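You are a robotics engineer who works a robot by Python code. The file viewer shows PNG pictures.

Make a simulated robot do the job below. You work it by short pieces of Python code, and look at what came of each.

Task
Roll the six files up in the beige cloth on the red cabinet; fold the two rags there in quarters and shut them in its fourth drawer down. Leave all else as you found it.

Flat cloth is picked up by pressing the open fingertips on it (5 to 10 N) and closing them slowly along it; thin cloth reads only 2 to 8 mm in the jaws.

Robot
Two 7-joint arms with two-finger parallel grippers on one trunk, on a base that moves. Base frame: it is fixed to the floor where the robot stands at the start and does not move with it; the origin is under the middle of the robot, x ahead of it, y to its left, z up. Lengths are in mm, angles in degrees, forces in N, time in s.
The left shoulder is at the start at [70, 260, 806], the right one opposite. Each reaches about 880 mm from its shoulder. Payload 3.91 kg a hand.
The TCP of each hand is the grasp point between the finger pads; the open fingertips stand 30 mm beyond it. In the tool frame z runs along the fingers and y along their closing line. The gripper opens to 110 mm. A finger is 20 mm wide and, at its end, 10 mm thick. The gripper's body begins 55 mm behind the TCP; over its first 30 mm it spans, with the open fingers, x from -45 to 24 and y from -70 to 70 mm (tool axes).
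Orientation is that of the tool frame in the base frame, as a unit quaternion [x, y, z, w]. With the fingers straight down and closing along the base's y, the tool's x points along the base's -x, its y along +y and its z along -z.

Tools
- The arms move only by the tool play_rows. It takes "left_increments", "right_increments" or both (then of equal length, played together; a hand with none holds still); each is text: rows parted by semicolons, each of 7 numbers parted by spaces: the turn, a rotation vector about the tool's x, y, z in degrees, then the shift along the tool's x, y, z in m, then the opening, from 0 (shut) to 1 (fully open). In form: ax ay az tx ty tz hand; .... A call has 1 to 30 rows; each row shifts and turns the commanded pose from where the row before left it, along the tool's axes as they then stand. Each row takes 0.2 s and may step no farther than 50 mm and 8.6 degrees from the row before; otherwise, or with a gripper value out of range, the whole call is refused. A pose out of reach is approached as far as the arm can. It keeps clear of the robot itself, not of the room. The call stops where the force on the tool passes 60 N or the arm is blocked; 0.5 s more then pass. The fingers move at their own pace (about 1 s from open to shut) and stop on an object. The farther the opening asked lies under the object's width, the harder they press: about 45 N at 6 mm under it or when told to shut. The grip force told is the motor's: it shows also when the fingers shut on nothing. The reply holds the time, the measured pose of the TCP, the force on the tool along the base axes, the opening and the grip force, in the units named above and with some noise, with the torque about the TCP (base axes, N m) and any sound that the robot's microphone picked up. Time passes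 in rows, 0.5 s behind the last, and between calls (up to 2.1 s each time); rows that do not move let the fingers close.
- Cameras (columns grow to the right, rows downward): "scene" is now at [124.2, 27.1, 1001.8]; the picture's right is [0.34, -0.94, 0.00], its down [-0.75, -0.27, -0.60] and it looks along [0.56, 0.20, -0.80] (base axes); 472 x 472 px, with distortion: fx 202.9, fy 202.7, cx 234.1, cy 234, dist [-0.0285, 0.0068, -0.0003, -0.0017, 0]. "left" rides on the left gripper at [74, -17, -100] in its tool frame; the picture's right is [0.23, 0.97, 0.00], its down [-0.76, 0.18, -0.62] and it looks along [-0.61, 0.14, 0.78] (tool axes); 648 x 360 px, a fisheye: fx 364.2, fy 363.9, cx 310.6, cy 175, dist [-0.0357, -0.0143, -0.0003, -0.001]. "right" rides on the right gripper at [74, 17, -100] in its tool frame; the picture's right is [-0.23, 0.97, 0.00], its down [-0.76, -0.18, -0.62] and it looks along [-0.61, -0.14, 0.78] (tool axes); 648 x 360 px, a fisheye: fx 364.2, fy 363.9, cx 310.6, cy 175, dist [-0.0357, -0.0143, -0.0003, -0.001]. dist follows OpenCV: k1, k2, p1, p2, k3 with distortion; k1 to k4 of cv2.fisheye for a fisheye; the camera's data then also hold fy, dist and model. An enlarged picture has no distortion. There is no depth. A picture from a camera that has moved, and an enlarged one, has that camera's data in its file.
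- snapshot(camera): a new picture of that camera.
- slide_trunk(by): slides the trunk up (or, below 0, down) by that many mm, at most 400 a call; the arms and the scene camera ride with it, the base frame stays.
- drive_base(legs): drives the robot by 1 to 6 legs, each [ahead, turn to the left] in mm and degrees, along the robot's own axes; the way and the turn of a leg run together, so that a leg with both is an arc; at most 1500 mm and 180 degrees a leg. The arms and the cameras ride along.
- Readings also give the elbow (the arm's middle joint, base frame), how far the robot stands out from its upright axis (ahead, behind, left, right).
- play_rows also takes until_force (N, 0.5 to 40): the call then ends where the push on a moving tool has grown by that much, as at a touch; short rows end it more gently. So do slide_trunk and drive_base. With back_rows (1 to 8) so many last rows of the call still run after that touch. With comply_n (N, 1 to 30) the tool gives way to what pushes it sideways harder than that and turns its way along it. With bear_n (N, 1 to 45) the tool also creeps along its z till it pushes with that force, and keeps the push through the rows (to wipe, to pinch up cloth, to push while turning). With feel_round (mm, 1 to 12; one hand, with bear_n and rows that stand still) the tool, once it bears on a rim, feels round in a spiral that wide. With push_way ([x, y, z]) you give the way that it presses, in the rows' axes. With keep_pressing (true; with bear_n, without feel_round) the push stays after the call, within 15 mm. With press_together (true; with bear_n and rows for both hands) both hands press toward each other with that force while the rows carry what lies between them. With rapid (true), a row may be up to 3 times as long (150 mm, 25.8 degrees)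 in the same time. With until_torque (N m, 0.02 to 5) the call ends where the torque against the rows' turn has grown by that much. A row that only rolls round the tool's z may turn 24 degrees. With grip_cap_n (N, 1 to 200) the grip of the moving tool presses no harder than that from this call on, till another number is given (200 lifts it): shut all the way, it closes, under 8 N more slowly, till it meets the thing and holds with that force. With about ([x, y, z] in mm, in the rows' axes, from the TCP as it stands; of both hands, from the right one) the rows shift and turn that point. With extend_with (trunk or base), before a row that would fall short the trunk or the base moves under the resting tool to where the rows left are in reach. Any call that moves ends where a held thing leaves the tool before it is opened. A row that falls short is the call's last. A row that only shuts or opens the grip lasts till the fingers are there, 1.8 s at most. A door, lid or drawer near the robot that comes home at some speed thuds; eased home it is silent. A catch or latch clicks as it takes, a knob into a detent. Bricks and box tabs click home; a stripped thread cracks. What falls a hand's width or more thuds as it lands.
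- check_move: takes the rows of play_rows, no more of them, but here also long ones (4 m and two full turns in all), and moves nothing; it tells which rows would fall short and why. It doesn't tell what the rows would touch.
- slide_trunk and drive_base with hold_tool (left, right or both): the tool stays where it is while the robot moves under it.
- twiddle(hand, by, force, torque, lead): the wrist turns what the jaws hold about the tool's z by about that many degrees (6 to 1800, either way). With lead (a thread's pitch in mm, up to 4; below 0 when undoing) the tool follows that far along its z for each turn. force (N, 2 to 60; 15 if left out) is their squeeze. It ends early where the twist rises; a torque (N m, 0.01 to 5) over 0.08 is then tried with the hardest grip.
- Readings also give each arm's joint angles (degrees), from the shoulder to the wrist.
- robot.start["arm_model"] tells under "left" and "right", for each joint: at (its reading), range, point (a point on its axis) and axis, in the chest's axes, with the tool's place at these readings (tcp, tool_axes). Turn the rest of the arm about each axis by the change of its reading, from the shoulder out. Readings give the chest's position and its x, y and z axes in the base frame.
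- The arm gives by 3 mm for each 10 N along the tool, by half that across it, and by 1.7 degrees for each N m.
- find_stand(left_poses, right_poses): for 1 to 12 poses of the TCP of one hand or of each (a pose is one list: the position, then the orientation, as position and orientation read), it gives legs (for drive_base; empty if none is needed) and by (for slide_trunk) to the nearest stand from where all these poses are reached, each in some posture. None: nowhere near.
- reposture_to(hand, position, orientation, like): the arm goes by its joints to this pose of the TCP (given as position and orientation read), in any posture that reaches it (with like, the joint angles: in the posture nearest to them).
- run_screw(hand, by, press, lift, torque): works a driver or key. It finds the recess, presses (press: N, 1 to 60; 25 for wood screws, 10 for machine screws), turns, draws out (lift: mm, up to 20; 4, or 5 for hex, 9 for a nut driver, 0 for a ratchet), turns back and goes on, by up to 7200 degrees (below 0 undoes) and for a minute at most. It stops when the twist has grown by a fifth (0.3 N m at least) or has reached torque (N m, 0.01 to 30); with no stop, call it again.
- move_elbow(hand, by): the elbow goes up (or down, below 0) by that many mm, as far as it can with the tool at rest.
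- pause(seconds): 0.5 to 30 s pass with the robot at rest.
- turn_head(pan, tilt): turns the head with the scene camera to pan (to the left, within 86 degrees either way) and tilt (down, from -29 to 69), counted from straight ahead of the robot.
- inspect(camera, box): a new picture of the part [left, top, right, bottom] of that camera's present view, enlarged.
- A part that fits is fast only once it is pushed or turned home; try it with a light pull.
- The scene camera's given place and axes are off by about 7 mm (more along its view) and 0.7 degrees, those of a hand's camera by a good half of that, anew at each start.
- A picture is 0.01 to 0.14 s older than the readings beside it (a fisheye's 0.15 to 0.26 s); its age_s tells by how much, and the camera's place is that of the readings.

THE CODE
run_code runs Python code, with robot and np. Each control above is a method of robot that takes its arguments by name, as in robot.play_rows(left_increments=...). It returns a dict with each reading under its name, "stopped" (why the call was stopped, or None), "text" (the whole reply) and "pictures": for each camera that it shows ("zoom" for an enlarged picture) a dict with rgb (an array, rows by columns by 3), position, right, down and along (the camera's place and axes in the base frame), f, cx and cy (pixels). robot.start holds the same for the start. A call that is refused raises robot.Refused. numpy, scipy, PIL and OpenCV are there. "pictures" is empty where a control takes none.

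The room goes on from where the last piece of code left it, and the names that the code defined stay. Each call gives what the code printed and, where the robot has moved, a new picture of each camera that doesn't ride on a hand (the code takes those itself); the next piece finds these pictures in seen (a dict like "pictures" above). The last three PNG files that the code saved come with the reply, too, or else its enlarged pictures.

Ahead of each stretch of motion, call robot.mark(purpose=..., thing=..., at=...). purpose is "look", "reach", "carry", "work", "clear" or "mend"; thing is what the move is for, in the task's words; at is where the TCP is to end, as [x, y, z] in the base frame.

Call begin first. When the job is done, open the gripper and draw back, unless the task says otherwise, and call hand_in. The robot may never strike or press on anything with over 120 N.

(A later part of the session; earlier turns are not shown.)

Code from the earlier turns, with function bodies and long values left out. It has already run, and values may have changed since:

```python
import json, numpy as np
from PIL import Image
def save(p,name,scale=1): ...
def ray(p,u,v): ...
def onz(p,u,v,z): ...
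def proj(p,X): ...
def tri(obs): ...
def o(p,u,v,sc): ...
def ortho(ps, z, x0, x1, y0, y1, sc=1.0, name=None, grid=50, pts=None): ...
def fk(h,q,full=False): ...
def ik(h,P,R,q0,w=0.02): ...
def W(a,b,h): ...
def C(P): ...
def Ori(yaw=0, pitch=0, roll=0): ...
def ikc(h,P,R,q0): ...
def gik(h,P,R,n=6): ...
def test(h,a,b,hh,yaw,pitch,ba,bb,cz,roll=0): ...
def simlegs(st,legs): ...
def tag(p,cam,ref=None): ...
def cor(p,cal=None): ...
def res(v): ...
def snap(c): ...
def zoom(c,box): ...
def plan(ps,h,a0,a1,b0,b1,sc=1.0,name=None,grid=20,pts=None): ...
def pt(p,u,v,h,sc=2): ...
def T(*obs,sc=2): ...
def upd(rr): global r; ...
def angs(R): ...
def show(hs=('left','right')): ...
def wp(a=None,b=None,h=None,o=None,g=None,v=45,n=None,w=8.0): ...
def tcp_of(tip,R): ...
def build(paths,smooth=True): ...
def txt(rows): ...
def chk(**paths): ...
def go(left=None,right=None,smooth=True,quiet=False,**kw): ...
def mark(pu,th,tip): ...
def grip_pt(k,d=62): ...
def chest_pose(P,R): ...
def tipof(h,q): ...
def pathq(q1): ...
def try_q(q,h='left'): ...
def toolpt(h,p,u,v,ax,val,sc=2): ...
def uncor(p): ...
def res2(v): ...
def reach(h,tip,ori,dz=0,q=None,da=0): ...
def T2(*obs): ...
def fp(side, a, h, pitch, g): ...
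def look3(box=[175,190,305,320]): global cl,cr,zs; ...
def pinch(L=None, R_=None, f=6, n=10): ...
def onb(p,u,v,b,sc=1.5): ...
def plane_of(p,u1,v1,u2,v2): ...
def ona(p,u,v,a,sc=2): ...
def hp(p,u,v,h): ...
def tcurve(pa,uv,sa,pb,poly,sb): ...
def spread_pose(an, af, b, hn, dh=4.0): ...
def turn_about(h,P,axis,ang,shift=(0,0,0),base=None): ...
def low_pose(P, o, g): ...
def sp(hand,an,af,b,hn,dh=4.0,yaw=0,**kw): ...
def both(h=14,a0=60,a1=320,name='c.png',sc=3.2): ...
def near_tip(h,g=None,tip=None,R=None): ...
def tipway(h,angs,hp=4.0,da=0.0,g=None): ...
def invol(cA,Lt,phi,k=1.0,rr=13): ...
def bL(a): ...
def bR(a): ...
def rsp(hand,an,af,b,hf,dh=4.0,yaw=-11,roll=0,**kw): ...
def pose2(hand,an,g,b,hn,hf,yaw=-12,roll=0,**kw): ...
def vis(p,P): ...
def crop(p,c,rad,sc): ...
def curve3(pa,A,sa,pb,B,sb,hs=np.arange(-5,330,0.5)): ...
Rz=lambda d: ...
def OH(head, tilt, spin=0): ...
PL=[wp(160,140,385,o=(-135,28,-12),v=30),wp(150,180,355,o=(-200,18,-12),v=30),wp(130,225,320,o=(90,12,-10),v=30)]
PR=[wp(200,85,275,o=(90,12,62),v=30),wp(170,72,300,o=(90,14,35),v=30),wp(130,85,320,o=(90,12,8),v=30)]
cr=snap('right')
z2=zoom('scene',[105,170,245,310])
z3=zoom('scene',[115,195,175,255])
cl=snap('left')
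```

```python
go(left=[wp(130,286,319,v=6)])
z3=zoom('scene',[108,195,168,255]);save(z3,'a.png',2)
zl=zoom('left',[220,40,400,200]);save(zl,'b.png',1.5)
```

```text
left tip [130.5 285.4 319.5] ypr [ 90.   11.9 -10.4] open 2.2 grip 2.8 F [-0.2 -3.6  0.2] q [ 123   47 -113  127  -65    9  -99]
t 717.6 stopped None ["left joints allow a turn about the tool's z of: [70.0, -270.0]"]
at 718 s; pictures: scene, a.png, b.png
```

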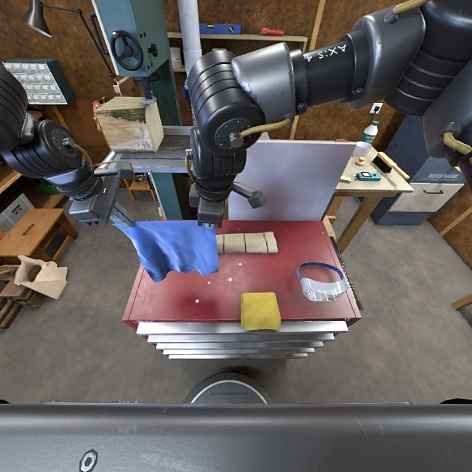

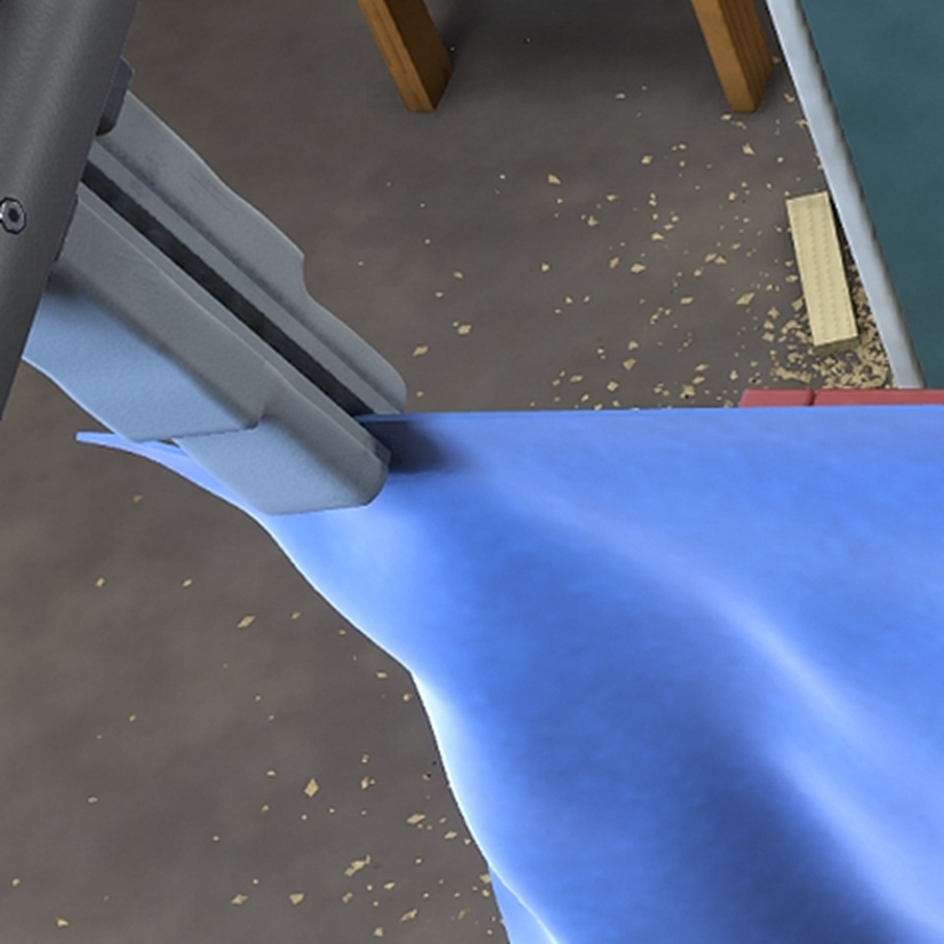

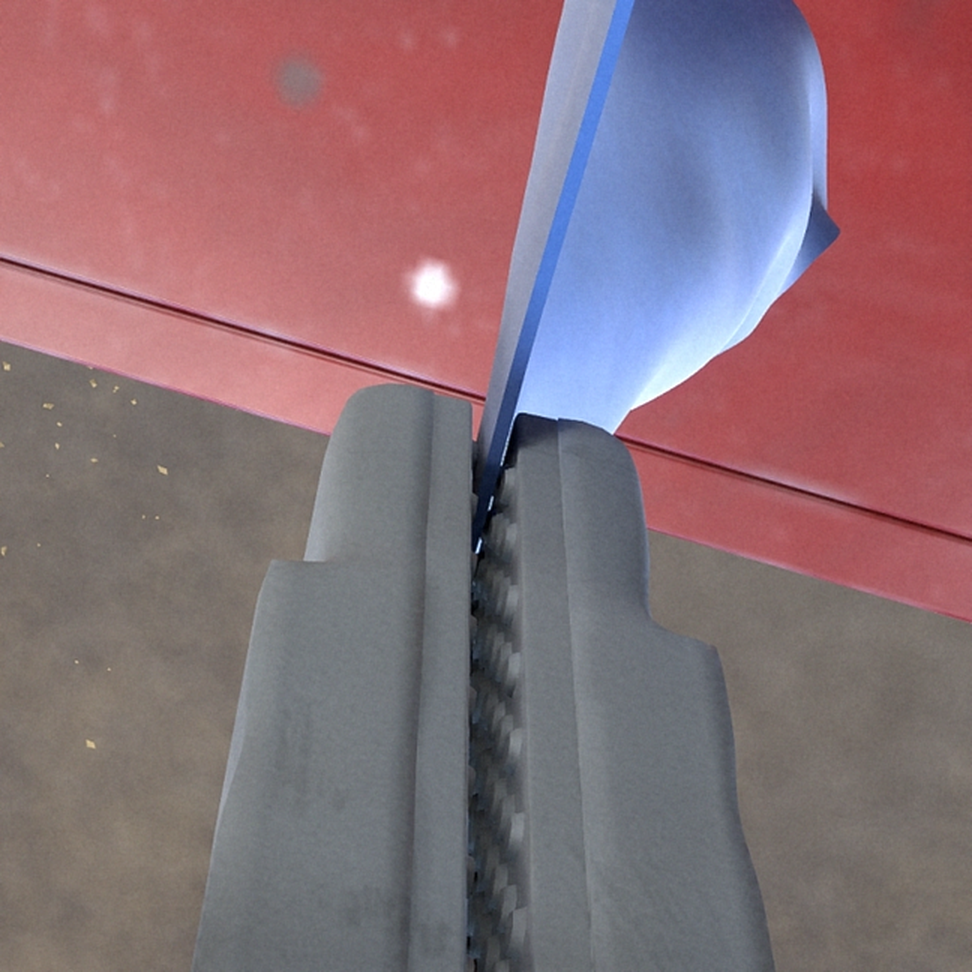

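```python
print(ona(z3,77,437,130,2),ona(z3,360,415,129,2),ona(z3,940,407,128,2))
go(left=[wp(n=3),wp(130,277,322,n=2)],grip_cap_n=200)
z2=zoom('scene',[105,170,245,310]);save(z2,'a.png',2)
cl=snap('left');cr=snap('right')
Image.fromarray(np.vstack([cl['rgb'],cr['rgb']])).resize((972,1080),Image.LANCZOS).save('b.png')
```

```text
[130.  326.6 320.1] [129.  278.9 327.6] [128.  187.1 333.3]
left tip [129.6 278.  322. ] ypr [90.2 12.  -9.8] open 1.8 grip 44.7 F [0.  0.1 0. ] q [ 123   45 -113  127  -66    9  -97]
t 721.5 stopped None ["left joints allow a turn about the tool's z of: [70.0, -270.0]"]
at 722 s; pictures: scene, a.png, b.png
```

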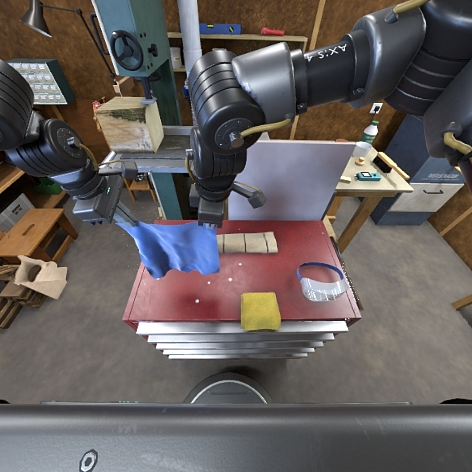

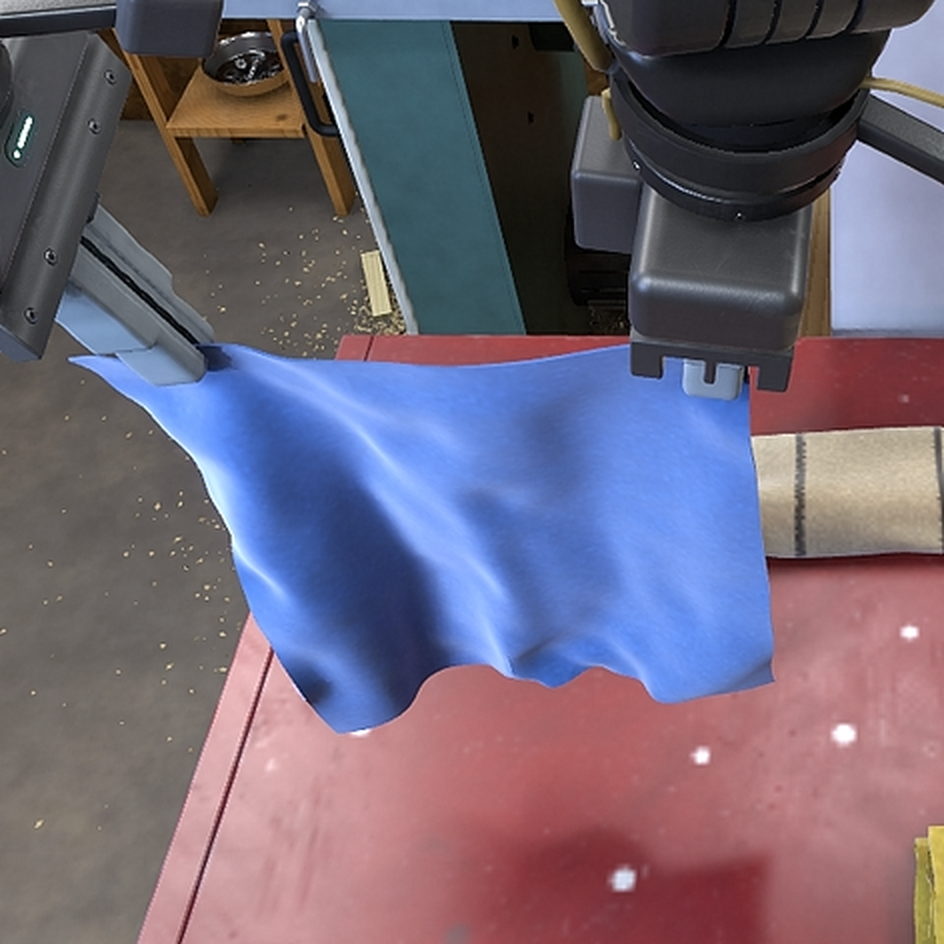

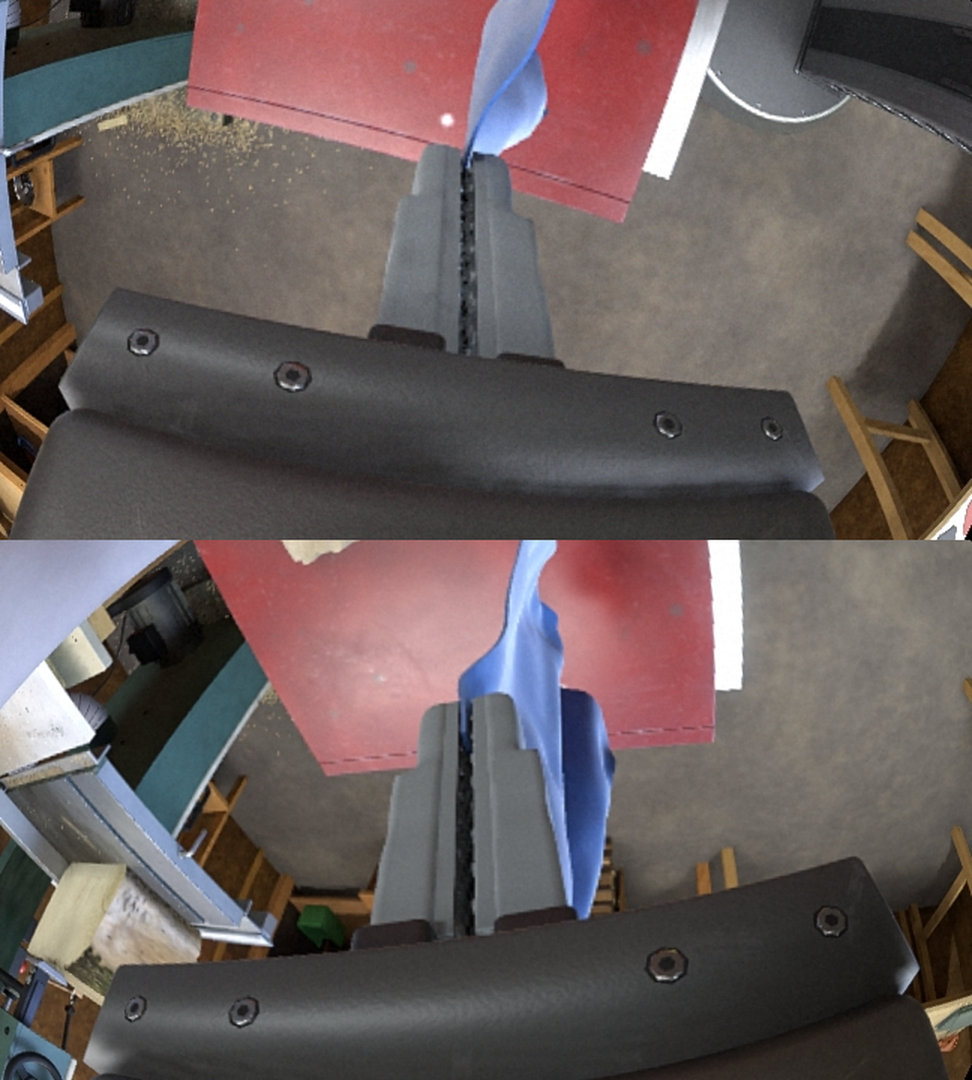

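```python
PL=[wp(78,371,268,o=(90,10,-8),v=30),wp(88,371,236,v=22),wp(145,371,188,o=(90,6,-8),v=22),wp(235,371,115,o=(90,6,-8),v=22)]
PR=[wp(78,175,257,o=(90,10,14),v=30),wp(88,175,225,v=22),wp(145,175,177,o=(90,6,14),v=22),wp(235,175,104,o=(90,6,14),v=22)]
QL=[wp(195,371,98,o=(90,15,-5),v=60),wp(150,371,53,o=(90,30,0),v=60),wp(105,371,10,o=(90,42,0),v=60),wp(85,371,20)]
QR=[wp(195,175,85,o=(90,15,14),v=60),wp(155,175,46,o=(90,28,14),v=60),wp(118,175,12,o=(90,38,14),v=60),wp(90,175,22)]
chk(left=PL+QL,right=PR+QR)
```

```text
{'left': 23, 'right': 23}
left hand would fall short: row 22, 23 (row 22: joint 3, 7 at its end (1 is at the shoulder); short by 5.0 mm and 1.0 degrees; another posture of the arm reaches the last pose; with extend_with the robot looks for a place from which the rows are in reach)
at 722 s; pictures: scene
```

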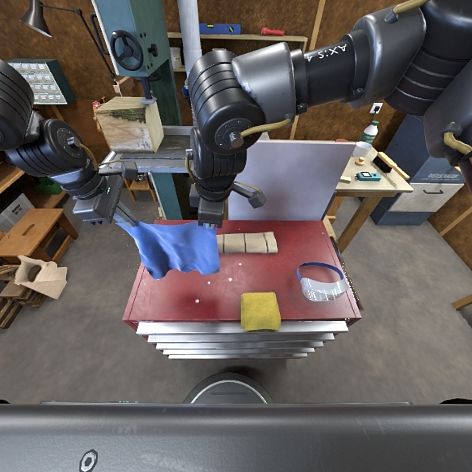

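```python
mark('work','blue rag',(235,371,115))
go(left=PL,right=PR)
z2=zoom('scene',[105,200,245,330]);save(z2,'a.png',2);plan(z2,1,20,300,120,460,2.6,'c.png')
cl=snap('left');cr=snap('right')
Image.fromarray(np.vstack([cl['rgb'],cr['rgb']])).resize((972,1080),Image.LANCZOS).save('b.png')
```

```text
left tip [235.6 370.3 114.9] ypr [90.   6.3 -8.2] open 1.8 grip 45.0 F [-0.1  0.   0. ] q [  96   41 -122   87  -52    7 -133]
right tip [234.6 177.2 104.4] ypr [90.2  6.1 14. ] open 1.8 grip 44.2 F [-1.3  0.9  0.3] q [  90  -19 -123   53  -47   16   82]
t 725.8 stopped None ["left joints allow a turn about the tool's z of: [50.0, -320.0]", "right joints allow a turn about the tool's z of: [150.0, -270.0]"]
at 726 s; pictures: scene, a.png, c.png, b.png
```

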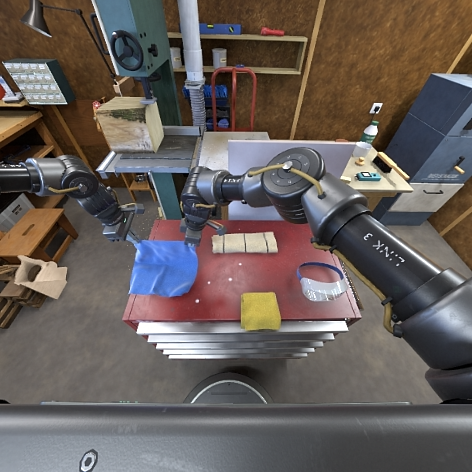

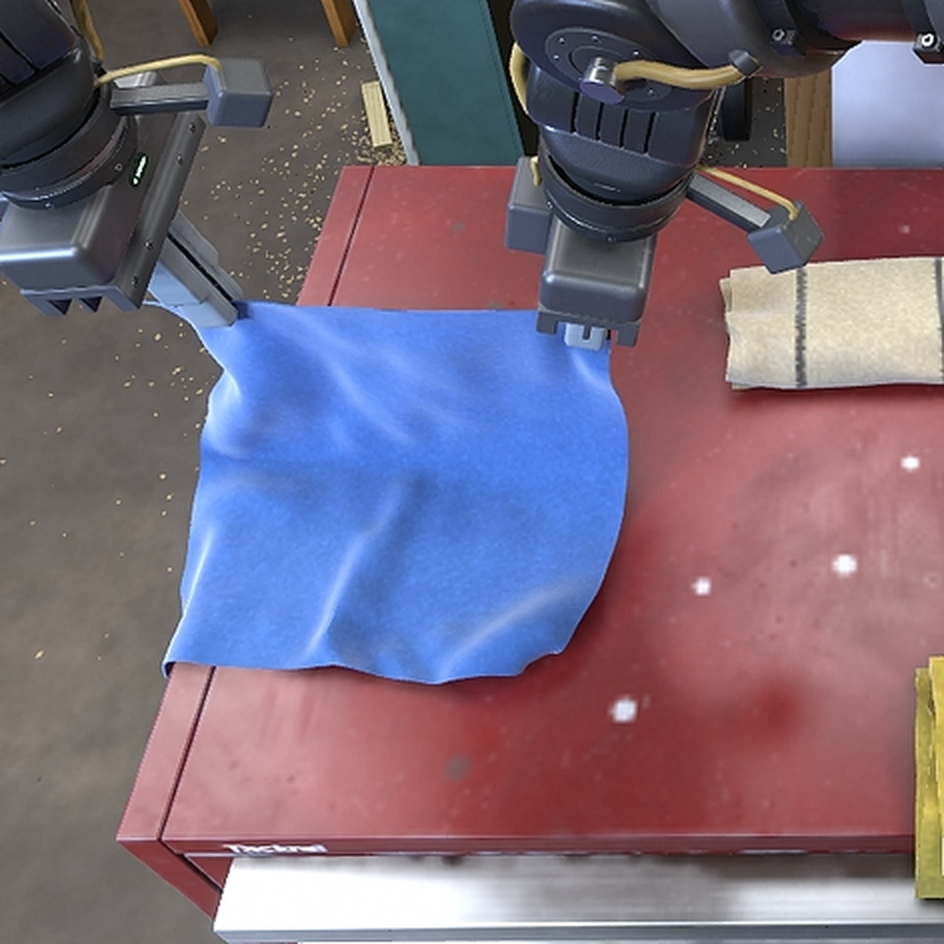

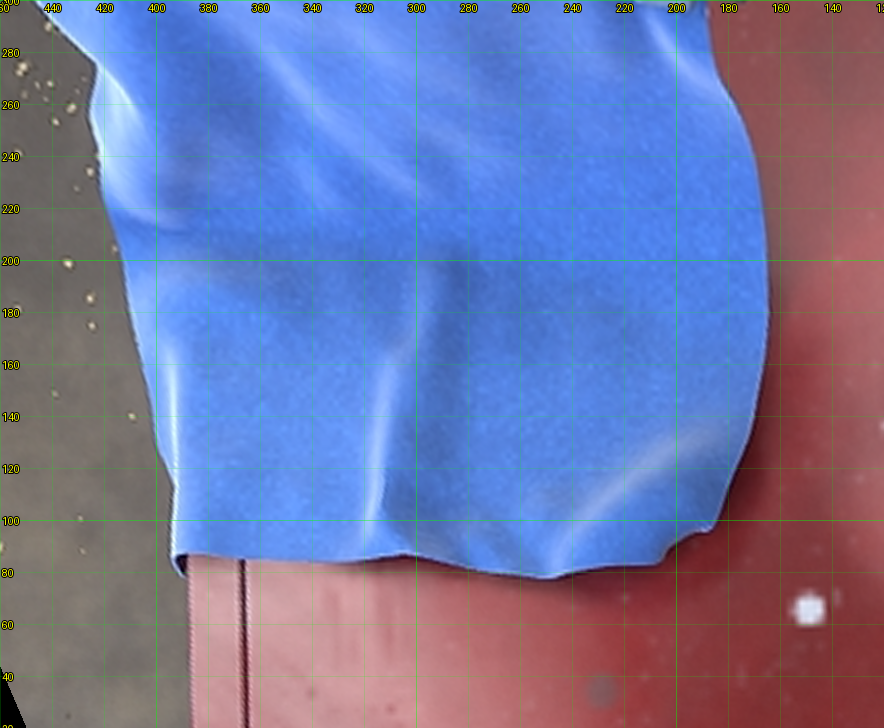

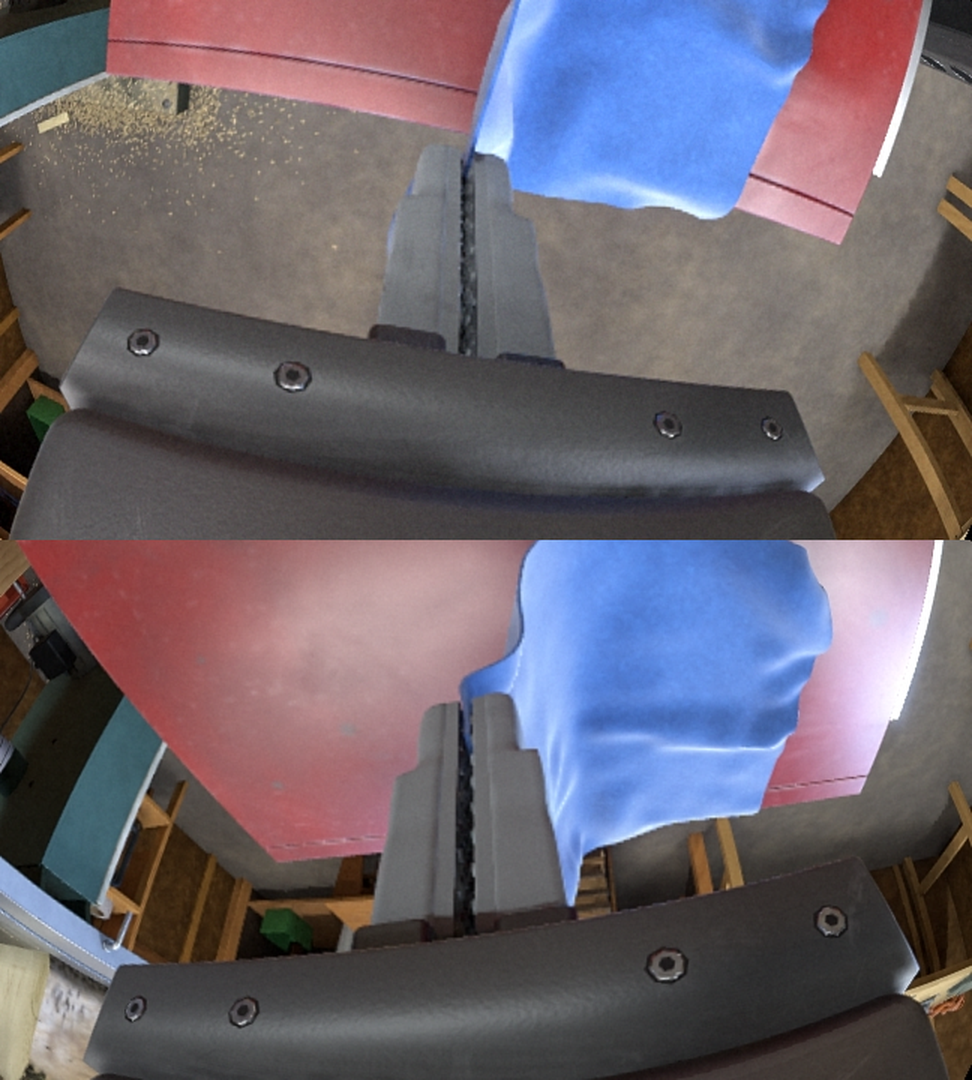

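```python
z3=zoom('scene',[160,262,215,312]);save(z3,'a.png',2)
zr=zoom('right',[470,0,600,110]);save(zr,'b.png',1.5)
```

```text
at 726 s; pictures: a.png, b.png
```

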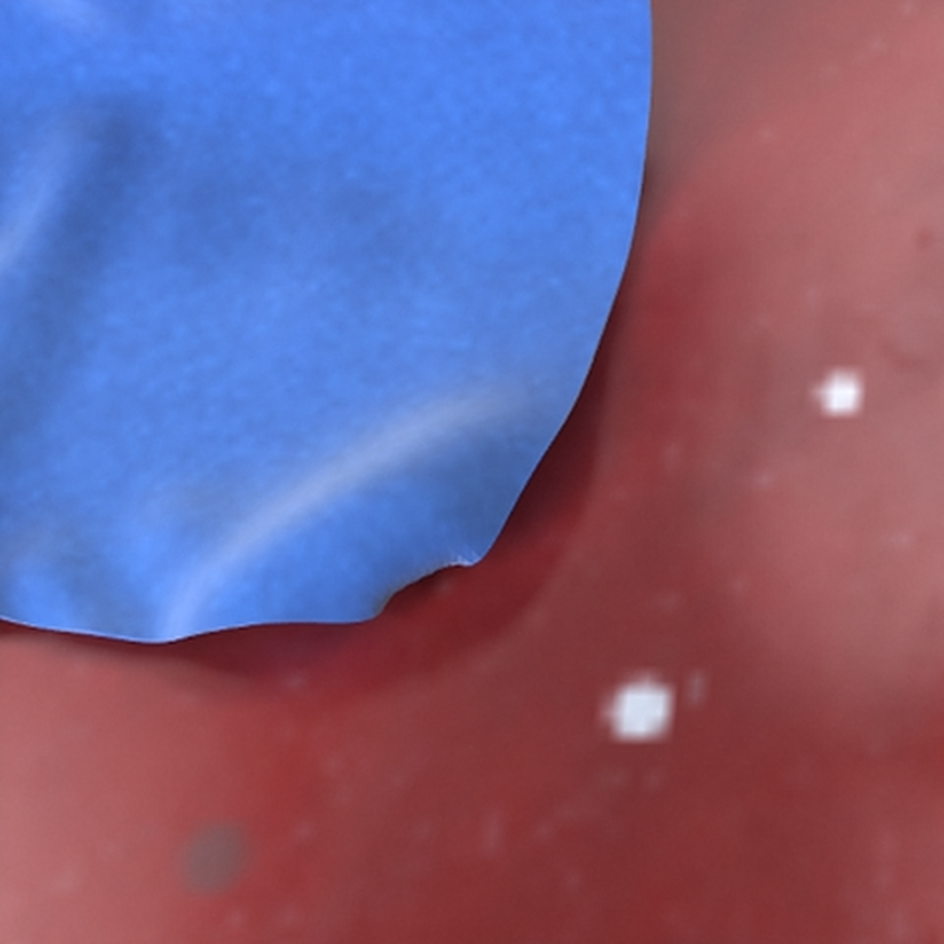

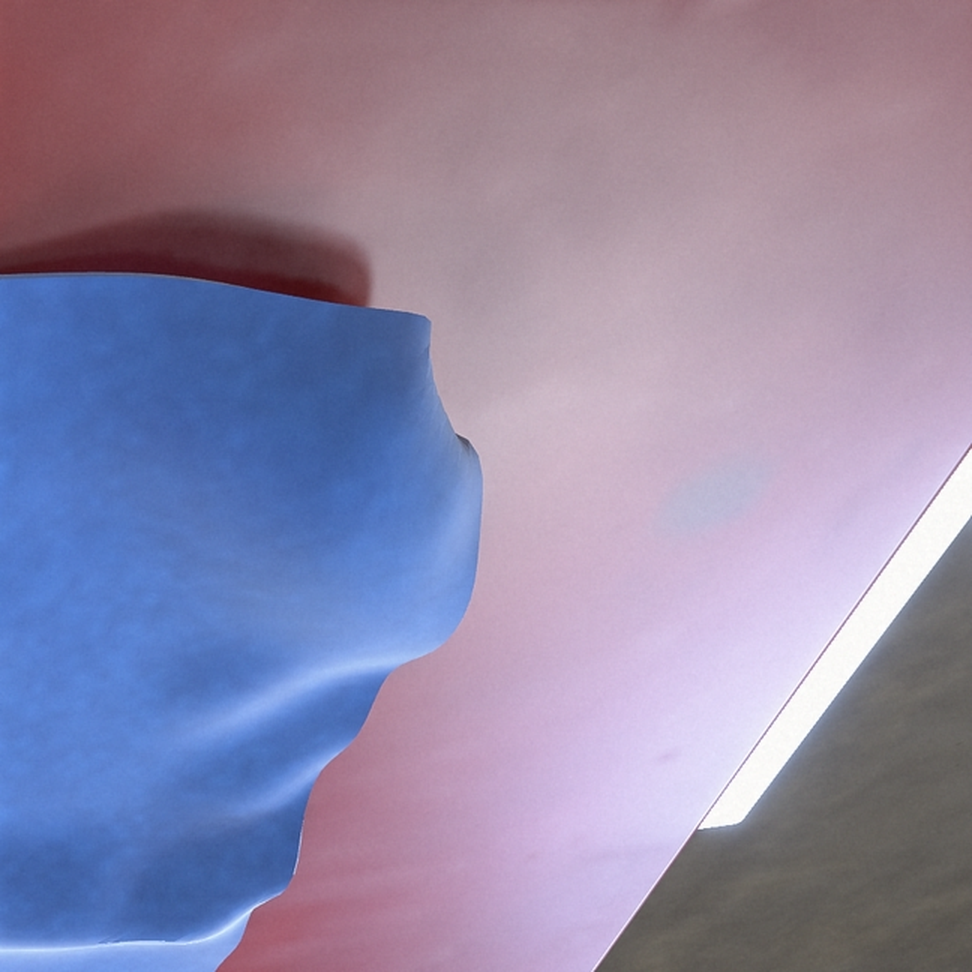

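```python
PL=[wp(292,371,108,o=(90,10,-8),v=20)];PR=[wp(292,175,97,o=(90,12,17),v=20)]
chk(left=PL,right=PR);go(left=PL,right=PR)
z2=zoom('scene',[115,200,235,320]);save(z2,'a.png',2);plan(z2,1,60,340,120,460,2.6,'c.png')
cl=snap('left');cr=snap('right')
Image.fromarray(np.vstack([cl['rgb'],cr['rgb']])).resize((972,1080),Image.LANCZOS).save('b.png')
```

```text
{'left': 3, 'right': 3}
every row is in reach
left tip [292.2 369.6 108.1] ypr [89.9  9.7 -8. ] open 1.8 grip 45.0 F [-0.2 -1.1  0.2] q [  94   36 -122   75  -49   10 -137]
right tip [291.6 174.7  96.6] ypr [89.7 11.6 17. ] open 1.8 grip 44.6 F [-1.2  2.2  0.5] q [  86  -21 -126   40  -42   17   77]
t 727.6 stopped None ["left joints allow a turn about the tool's z of: [40.0, -330.0]", "right joints allow a turn about the tool's z of: [170.0, -270.0]"]
at 728 s; pictures: scene, a.png, c.png, b.png
```

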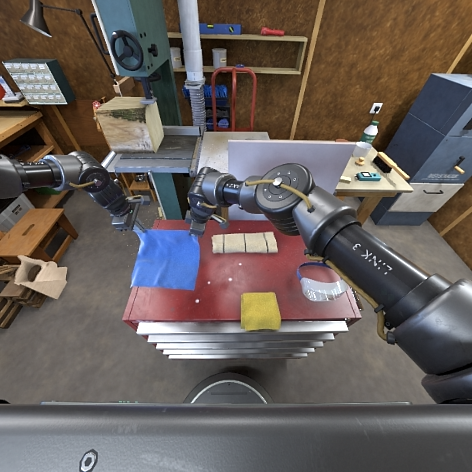

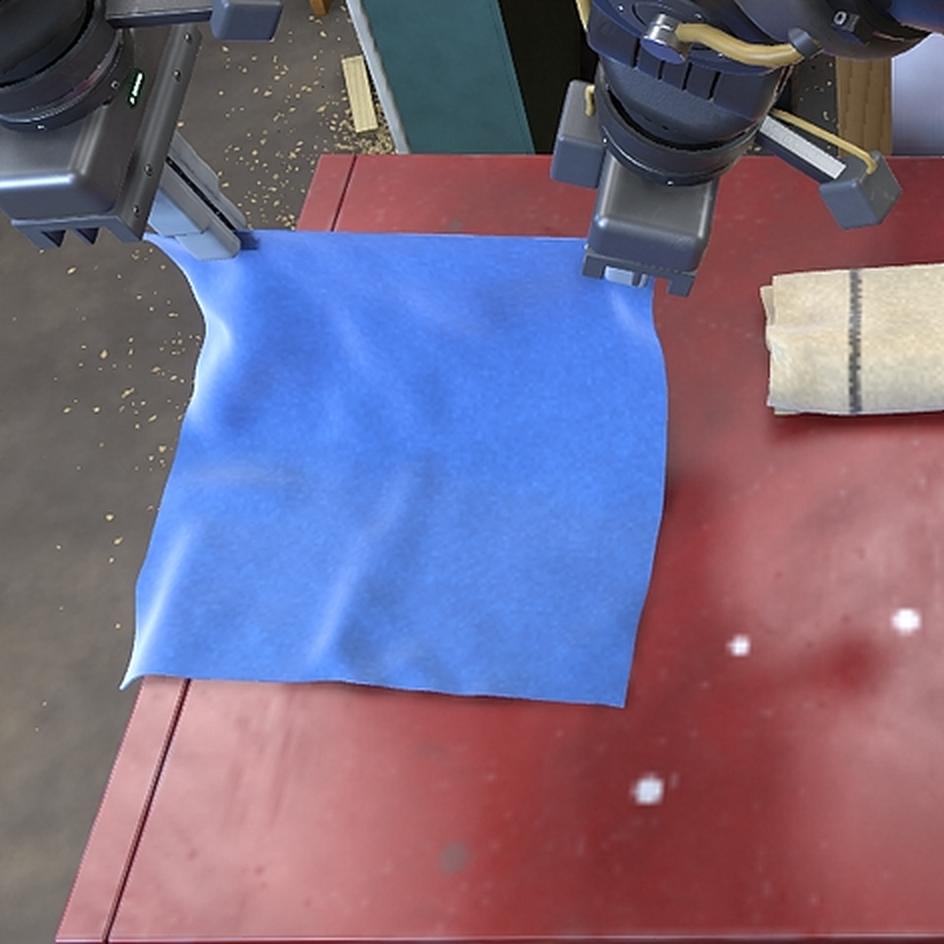

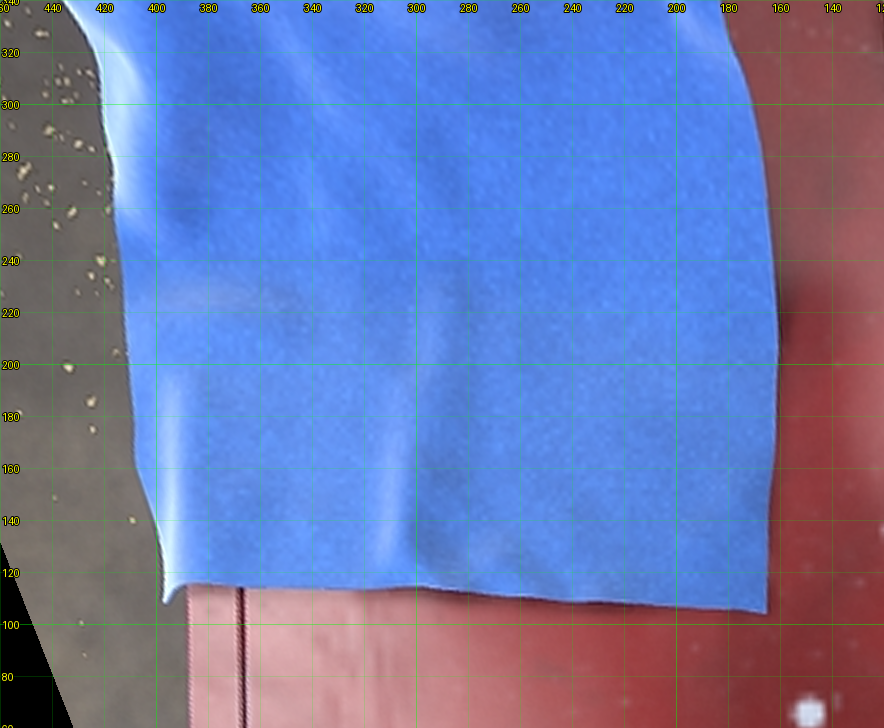

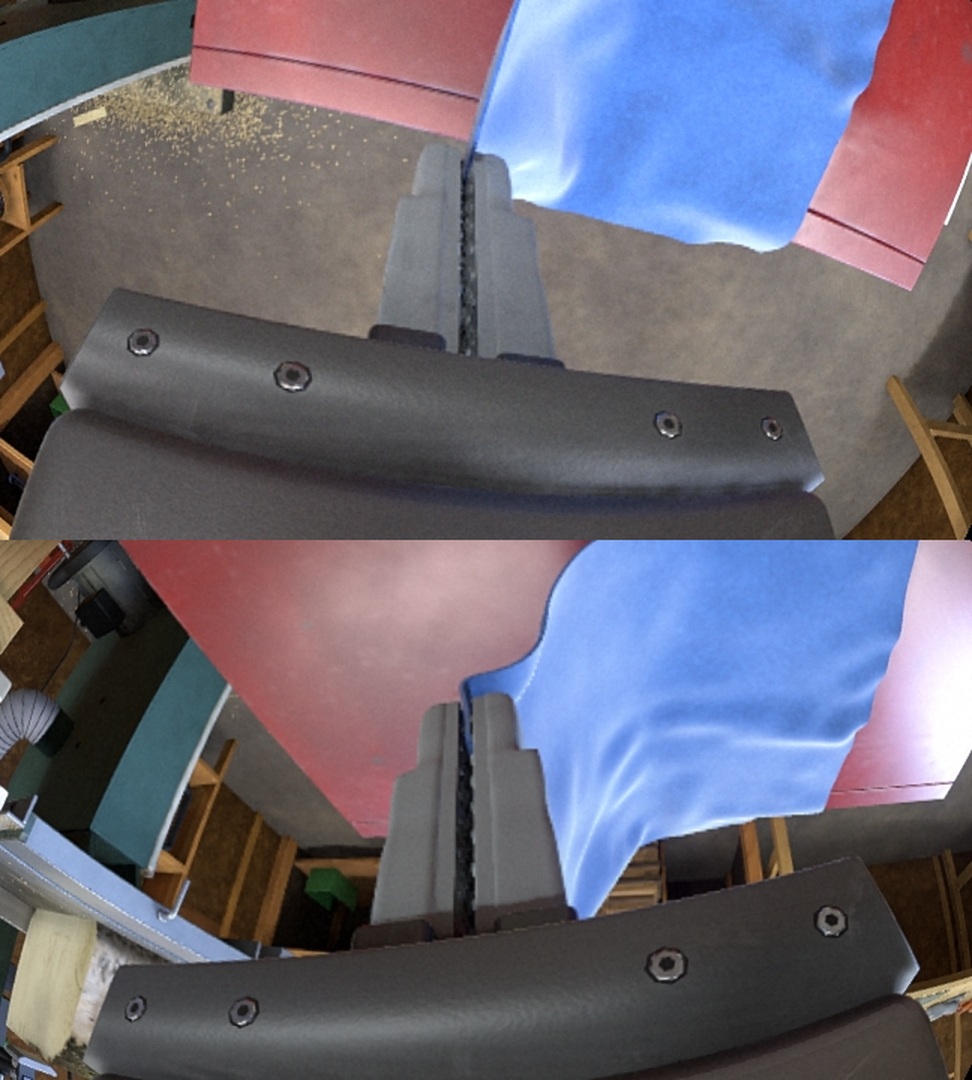

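```python
PL=[wp(245,371,114,o=(90,12,-8),v=22),wp(212,371,90,o=(90,18,-6),v=20),wp(170,371,48,o=(90,26,-3),v=20),wp(145,371,24,o=(90,30,0),v=20)]
PR=[wp(243,176,108,o=(90,14,15),v=22),wp(210,176,88,o=(90,20,12),v=20),wp(169,176,48,o=(90,29,9),v=20),wp(145,176,25,o=(90,35,6),v=20)]
chk(left=PL+[wp(129,371,10),wp(105,371,20)],right=PR+[wp(130,176,12),wp(100,176,22)])
go(left=PL,right=PR)
z2=zoom('scene',[115,215,225,320]);save(z2,'a.png',2);plan(z2,1,60,300,120,460,2.6,'c.png')
cl=snap('left');cr=snap('right')
Image.fromarray(np.vstack([cl['rgb'],cr['rgb']])).resize((972,1080),Image.LANCZOS).save('b.png')
```

```text
{'left': 14, 'right': 14}
every row is in reach
left tip [145.  371.8  23.5] ypr [90.3 30.   0.1] open 1.6 grip 45.0 F [-0.4 -0.2  0.1] q [  78   53 -125  114  -26  -46 -139]
right tip [145.4 175.7  25.2] ypr [90.1 35.1  6. ] open 1.8 grip 44.7 F [-1.3  1.1  0.4] q [  68  -20 -110   71  -67  -51   92]
t 730.6 stopped None ["left joints allow a turn about the tool's z of: [40.0, -330.0]", "right joints allow a turn about the tool's z of: [210.0, -270.0]"]
at 731 s; pictures: scene, a.png, c.png, b.png
```

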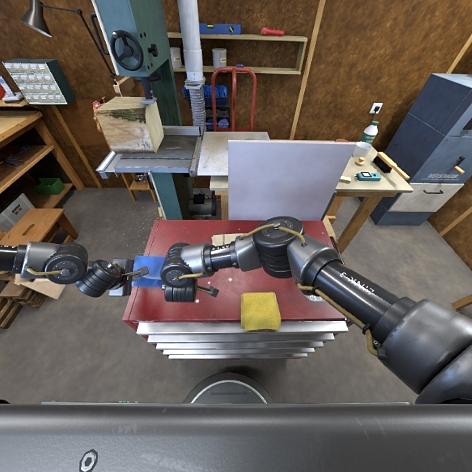

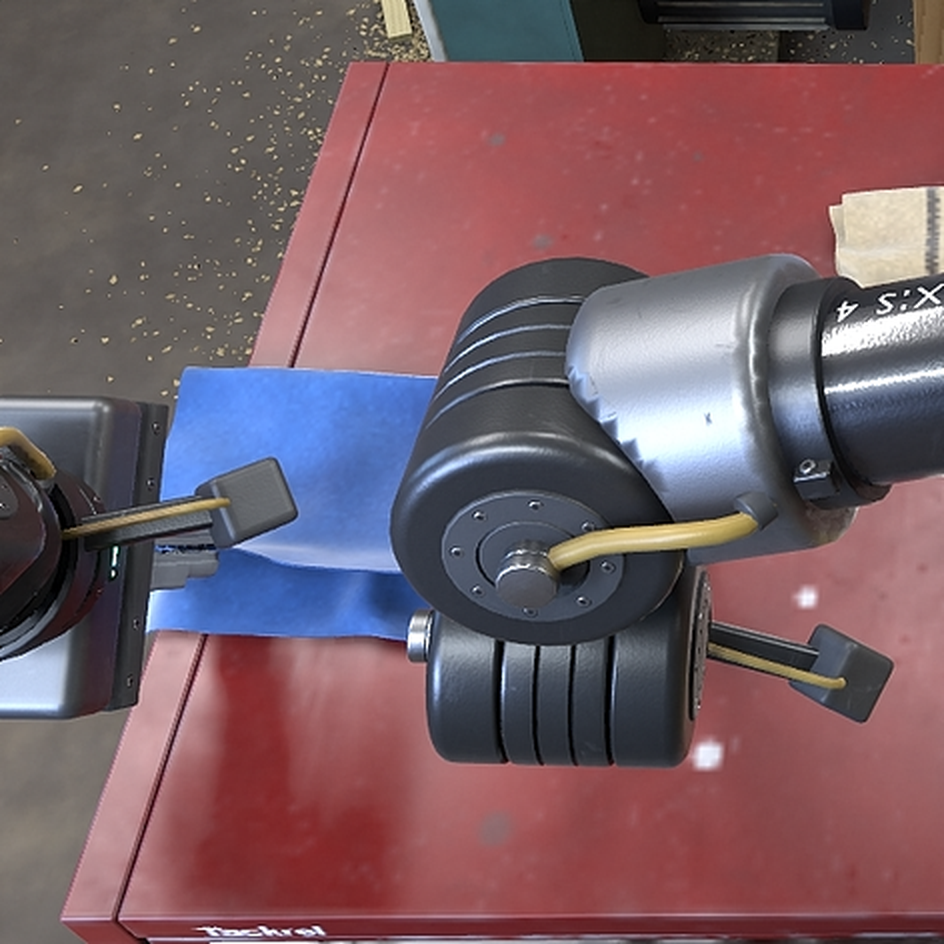

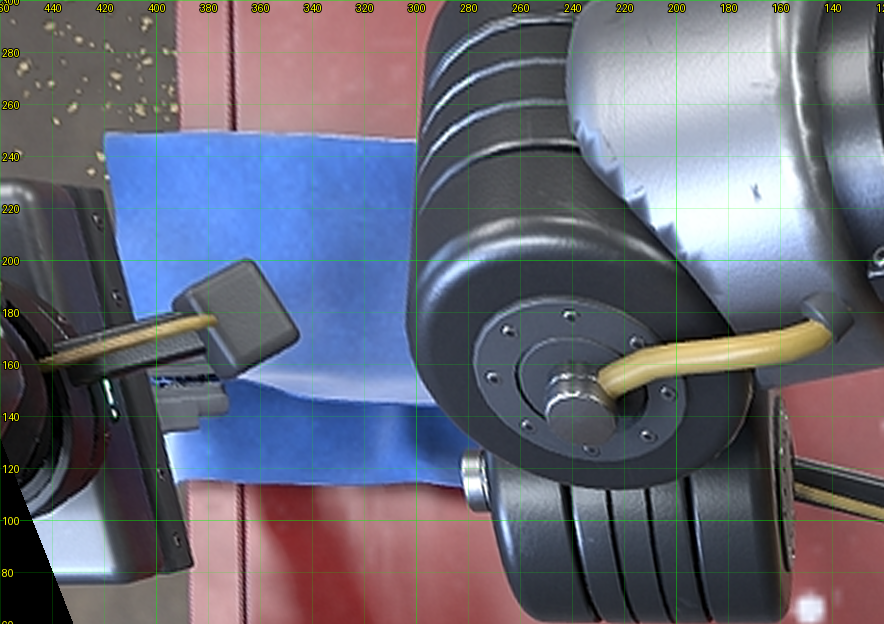

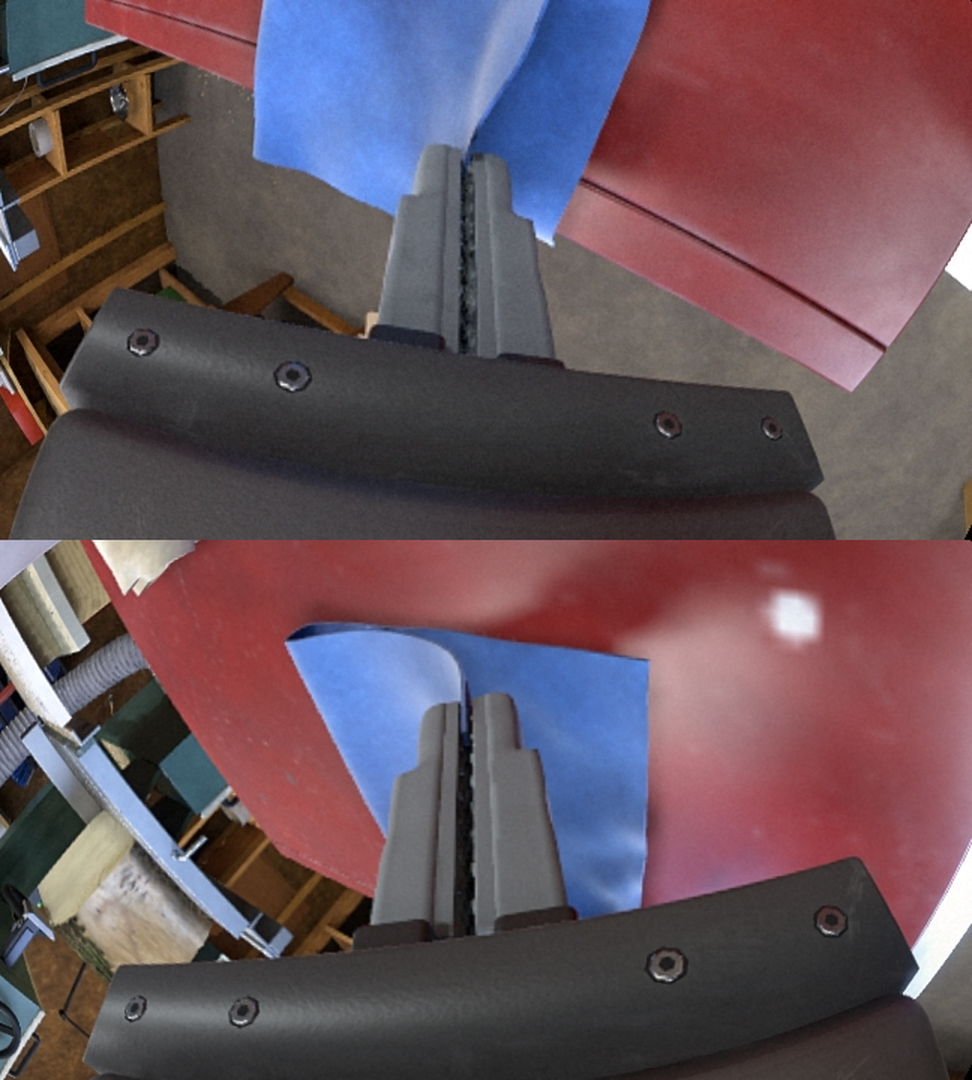

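```python
print(pt(cr,649,120,1.5,1.5),onb(cr,287,100,162,1.5),pt(cl,600,150,1.5,1.5),pt(cl,558,232,1.5,1.5))
PL=[wp(128,371,10,v=10),wp(131,371,14,g=14,n=2),wp(n=1),wp(112,373,22,g=20,v=12),wp(108,400,60,o=(110,20,-12),g=36,v=25)]
PR=[wp(130,176,12,v=10),wp(133,176,16,g=14,n=2),wp(n=1),wp(101,175,24,g=20,v=12),wp(95,150,70,o=(90,25,15),g=36,v=25)]
chk(left=PL,right=PR)
```

```text
[103.  164.1   1.5] [245.  162.    3.8] [114.2 355.7   1.5] [116.6 386.7   1.5]
{'left': 13, 'right': 13}
every row is in reach
at 731 s; pictures: scene
```

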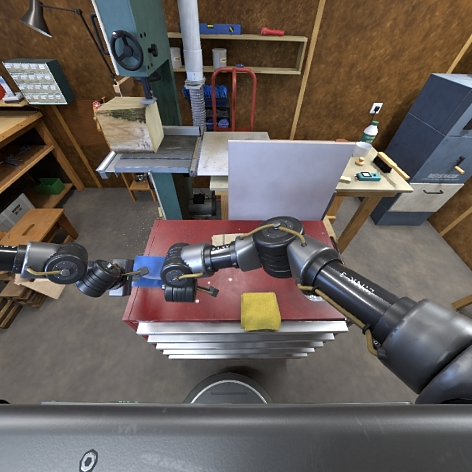

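```python
PL=[wp(123,371,10,v=10),wp(126,371,14,g=14,n=2),wp(n=1),wp(108,373,22,g=20,v=12),wp(108,400,60,o=(110,20,-12),g=36,v=25)]
PR=[wp(124,176,12,v=10),wp(127,176,16,g=14,n=2),wp(n=1),wp(96,175,24,g=20,v=12),wp(90,120,80,o=(90,22,18),g=36,v=25)]
go(left=PL,right=PR)
z2=zoom('scene',[115,215,225,320]);save(z2,'a.png',2);plan(z2,3,60,300,120,460,2.6,'c.png')
cl=snap('left');cr=snap('right')
Image.fromarray(np.vstack([cl['rgb'],cr['rgb']])).resize((972,1080),Image.LANCZOS).save('b.png')
```

```text
left tip [107.8 399.5  59.9] ypr [110.   20.3 -12. ] open 35.6 grip 0.1 F [-0.2  0.1  0.1] q [  83   66 -120  117  -33  -23 -121]
right tip [ 90.4 120.   79.1] ypr [90.2 22.2 18. ] open 35.8 grip 0.1 F [-1.5  1.   0.6] q [  74   -3 -103  104  -69  -44  104]
t 733.9 stopped None ["left joints allow a turn about the tool's z of: [50.0, -290.0]", "right joints allow a turn about the tool's z of: [70.0, -290.0]"]
at 734 s; pictures: scene, a.png, c.png, b.png
```

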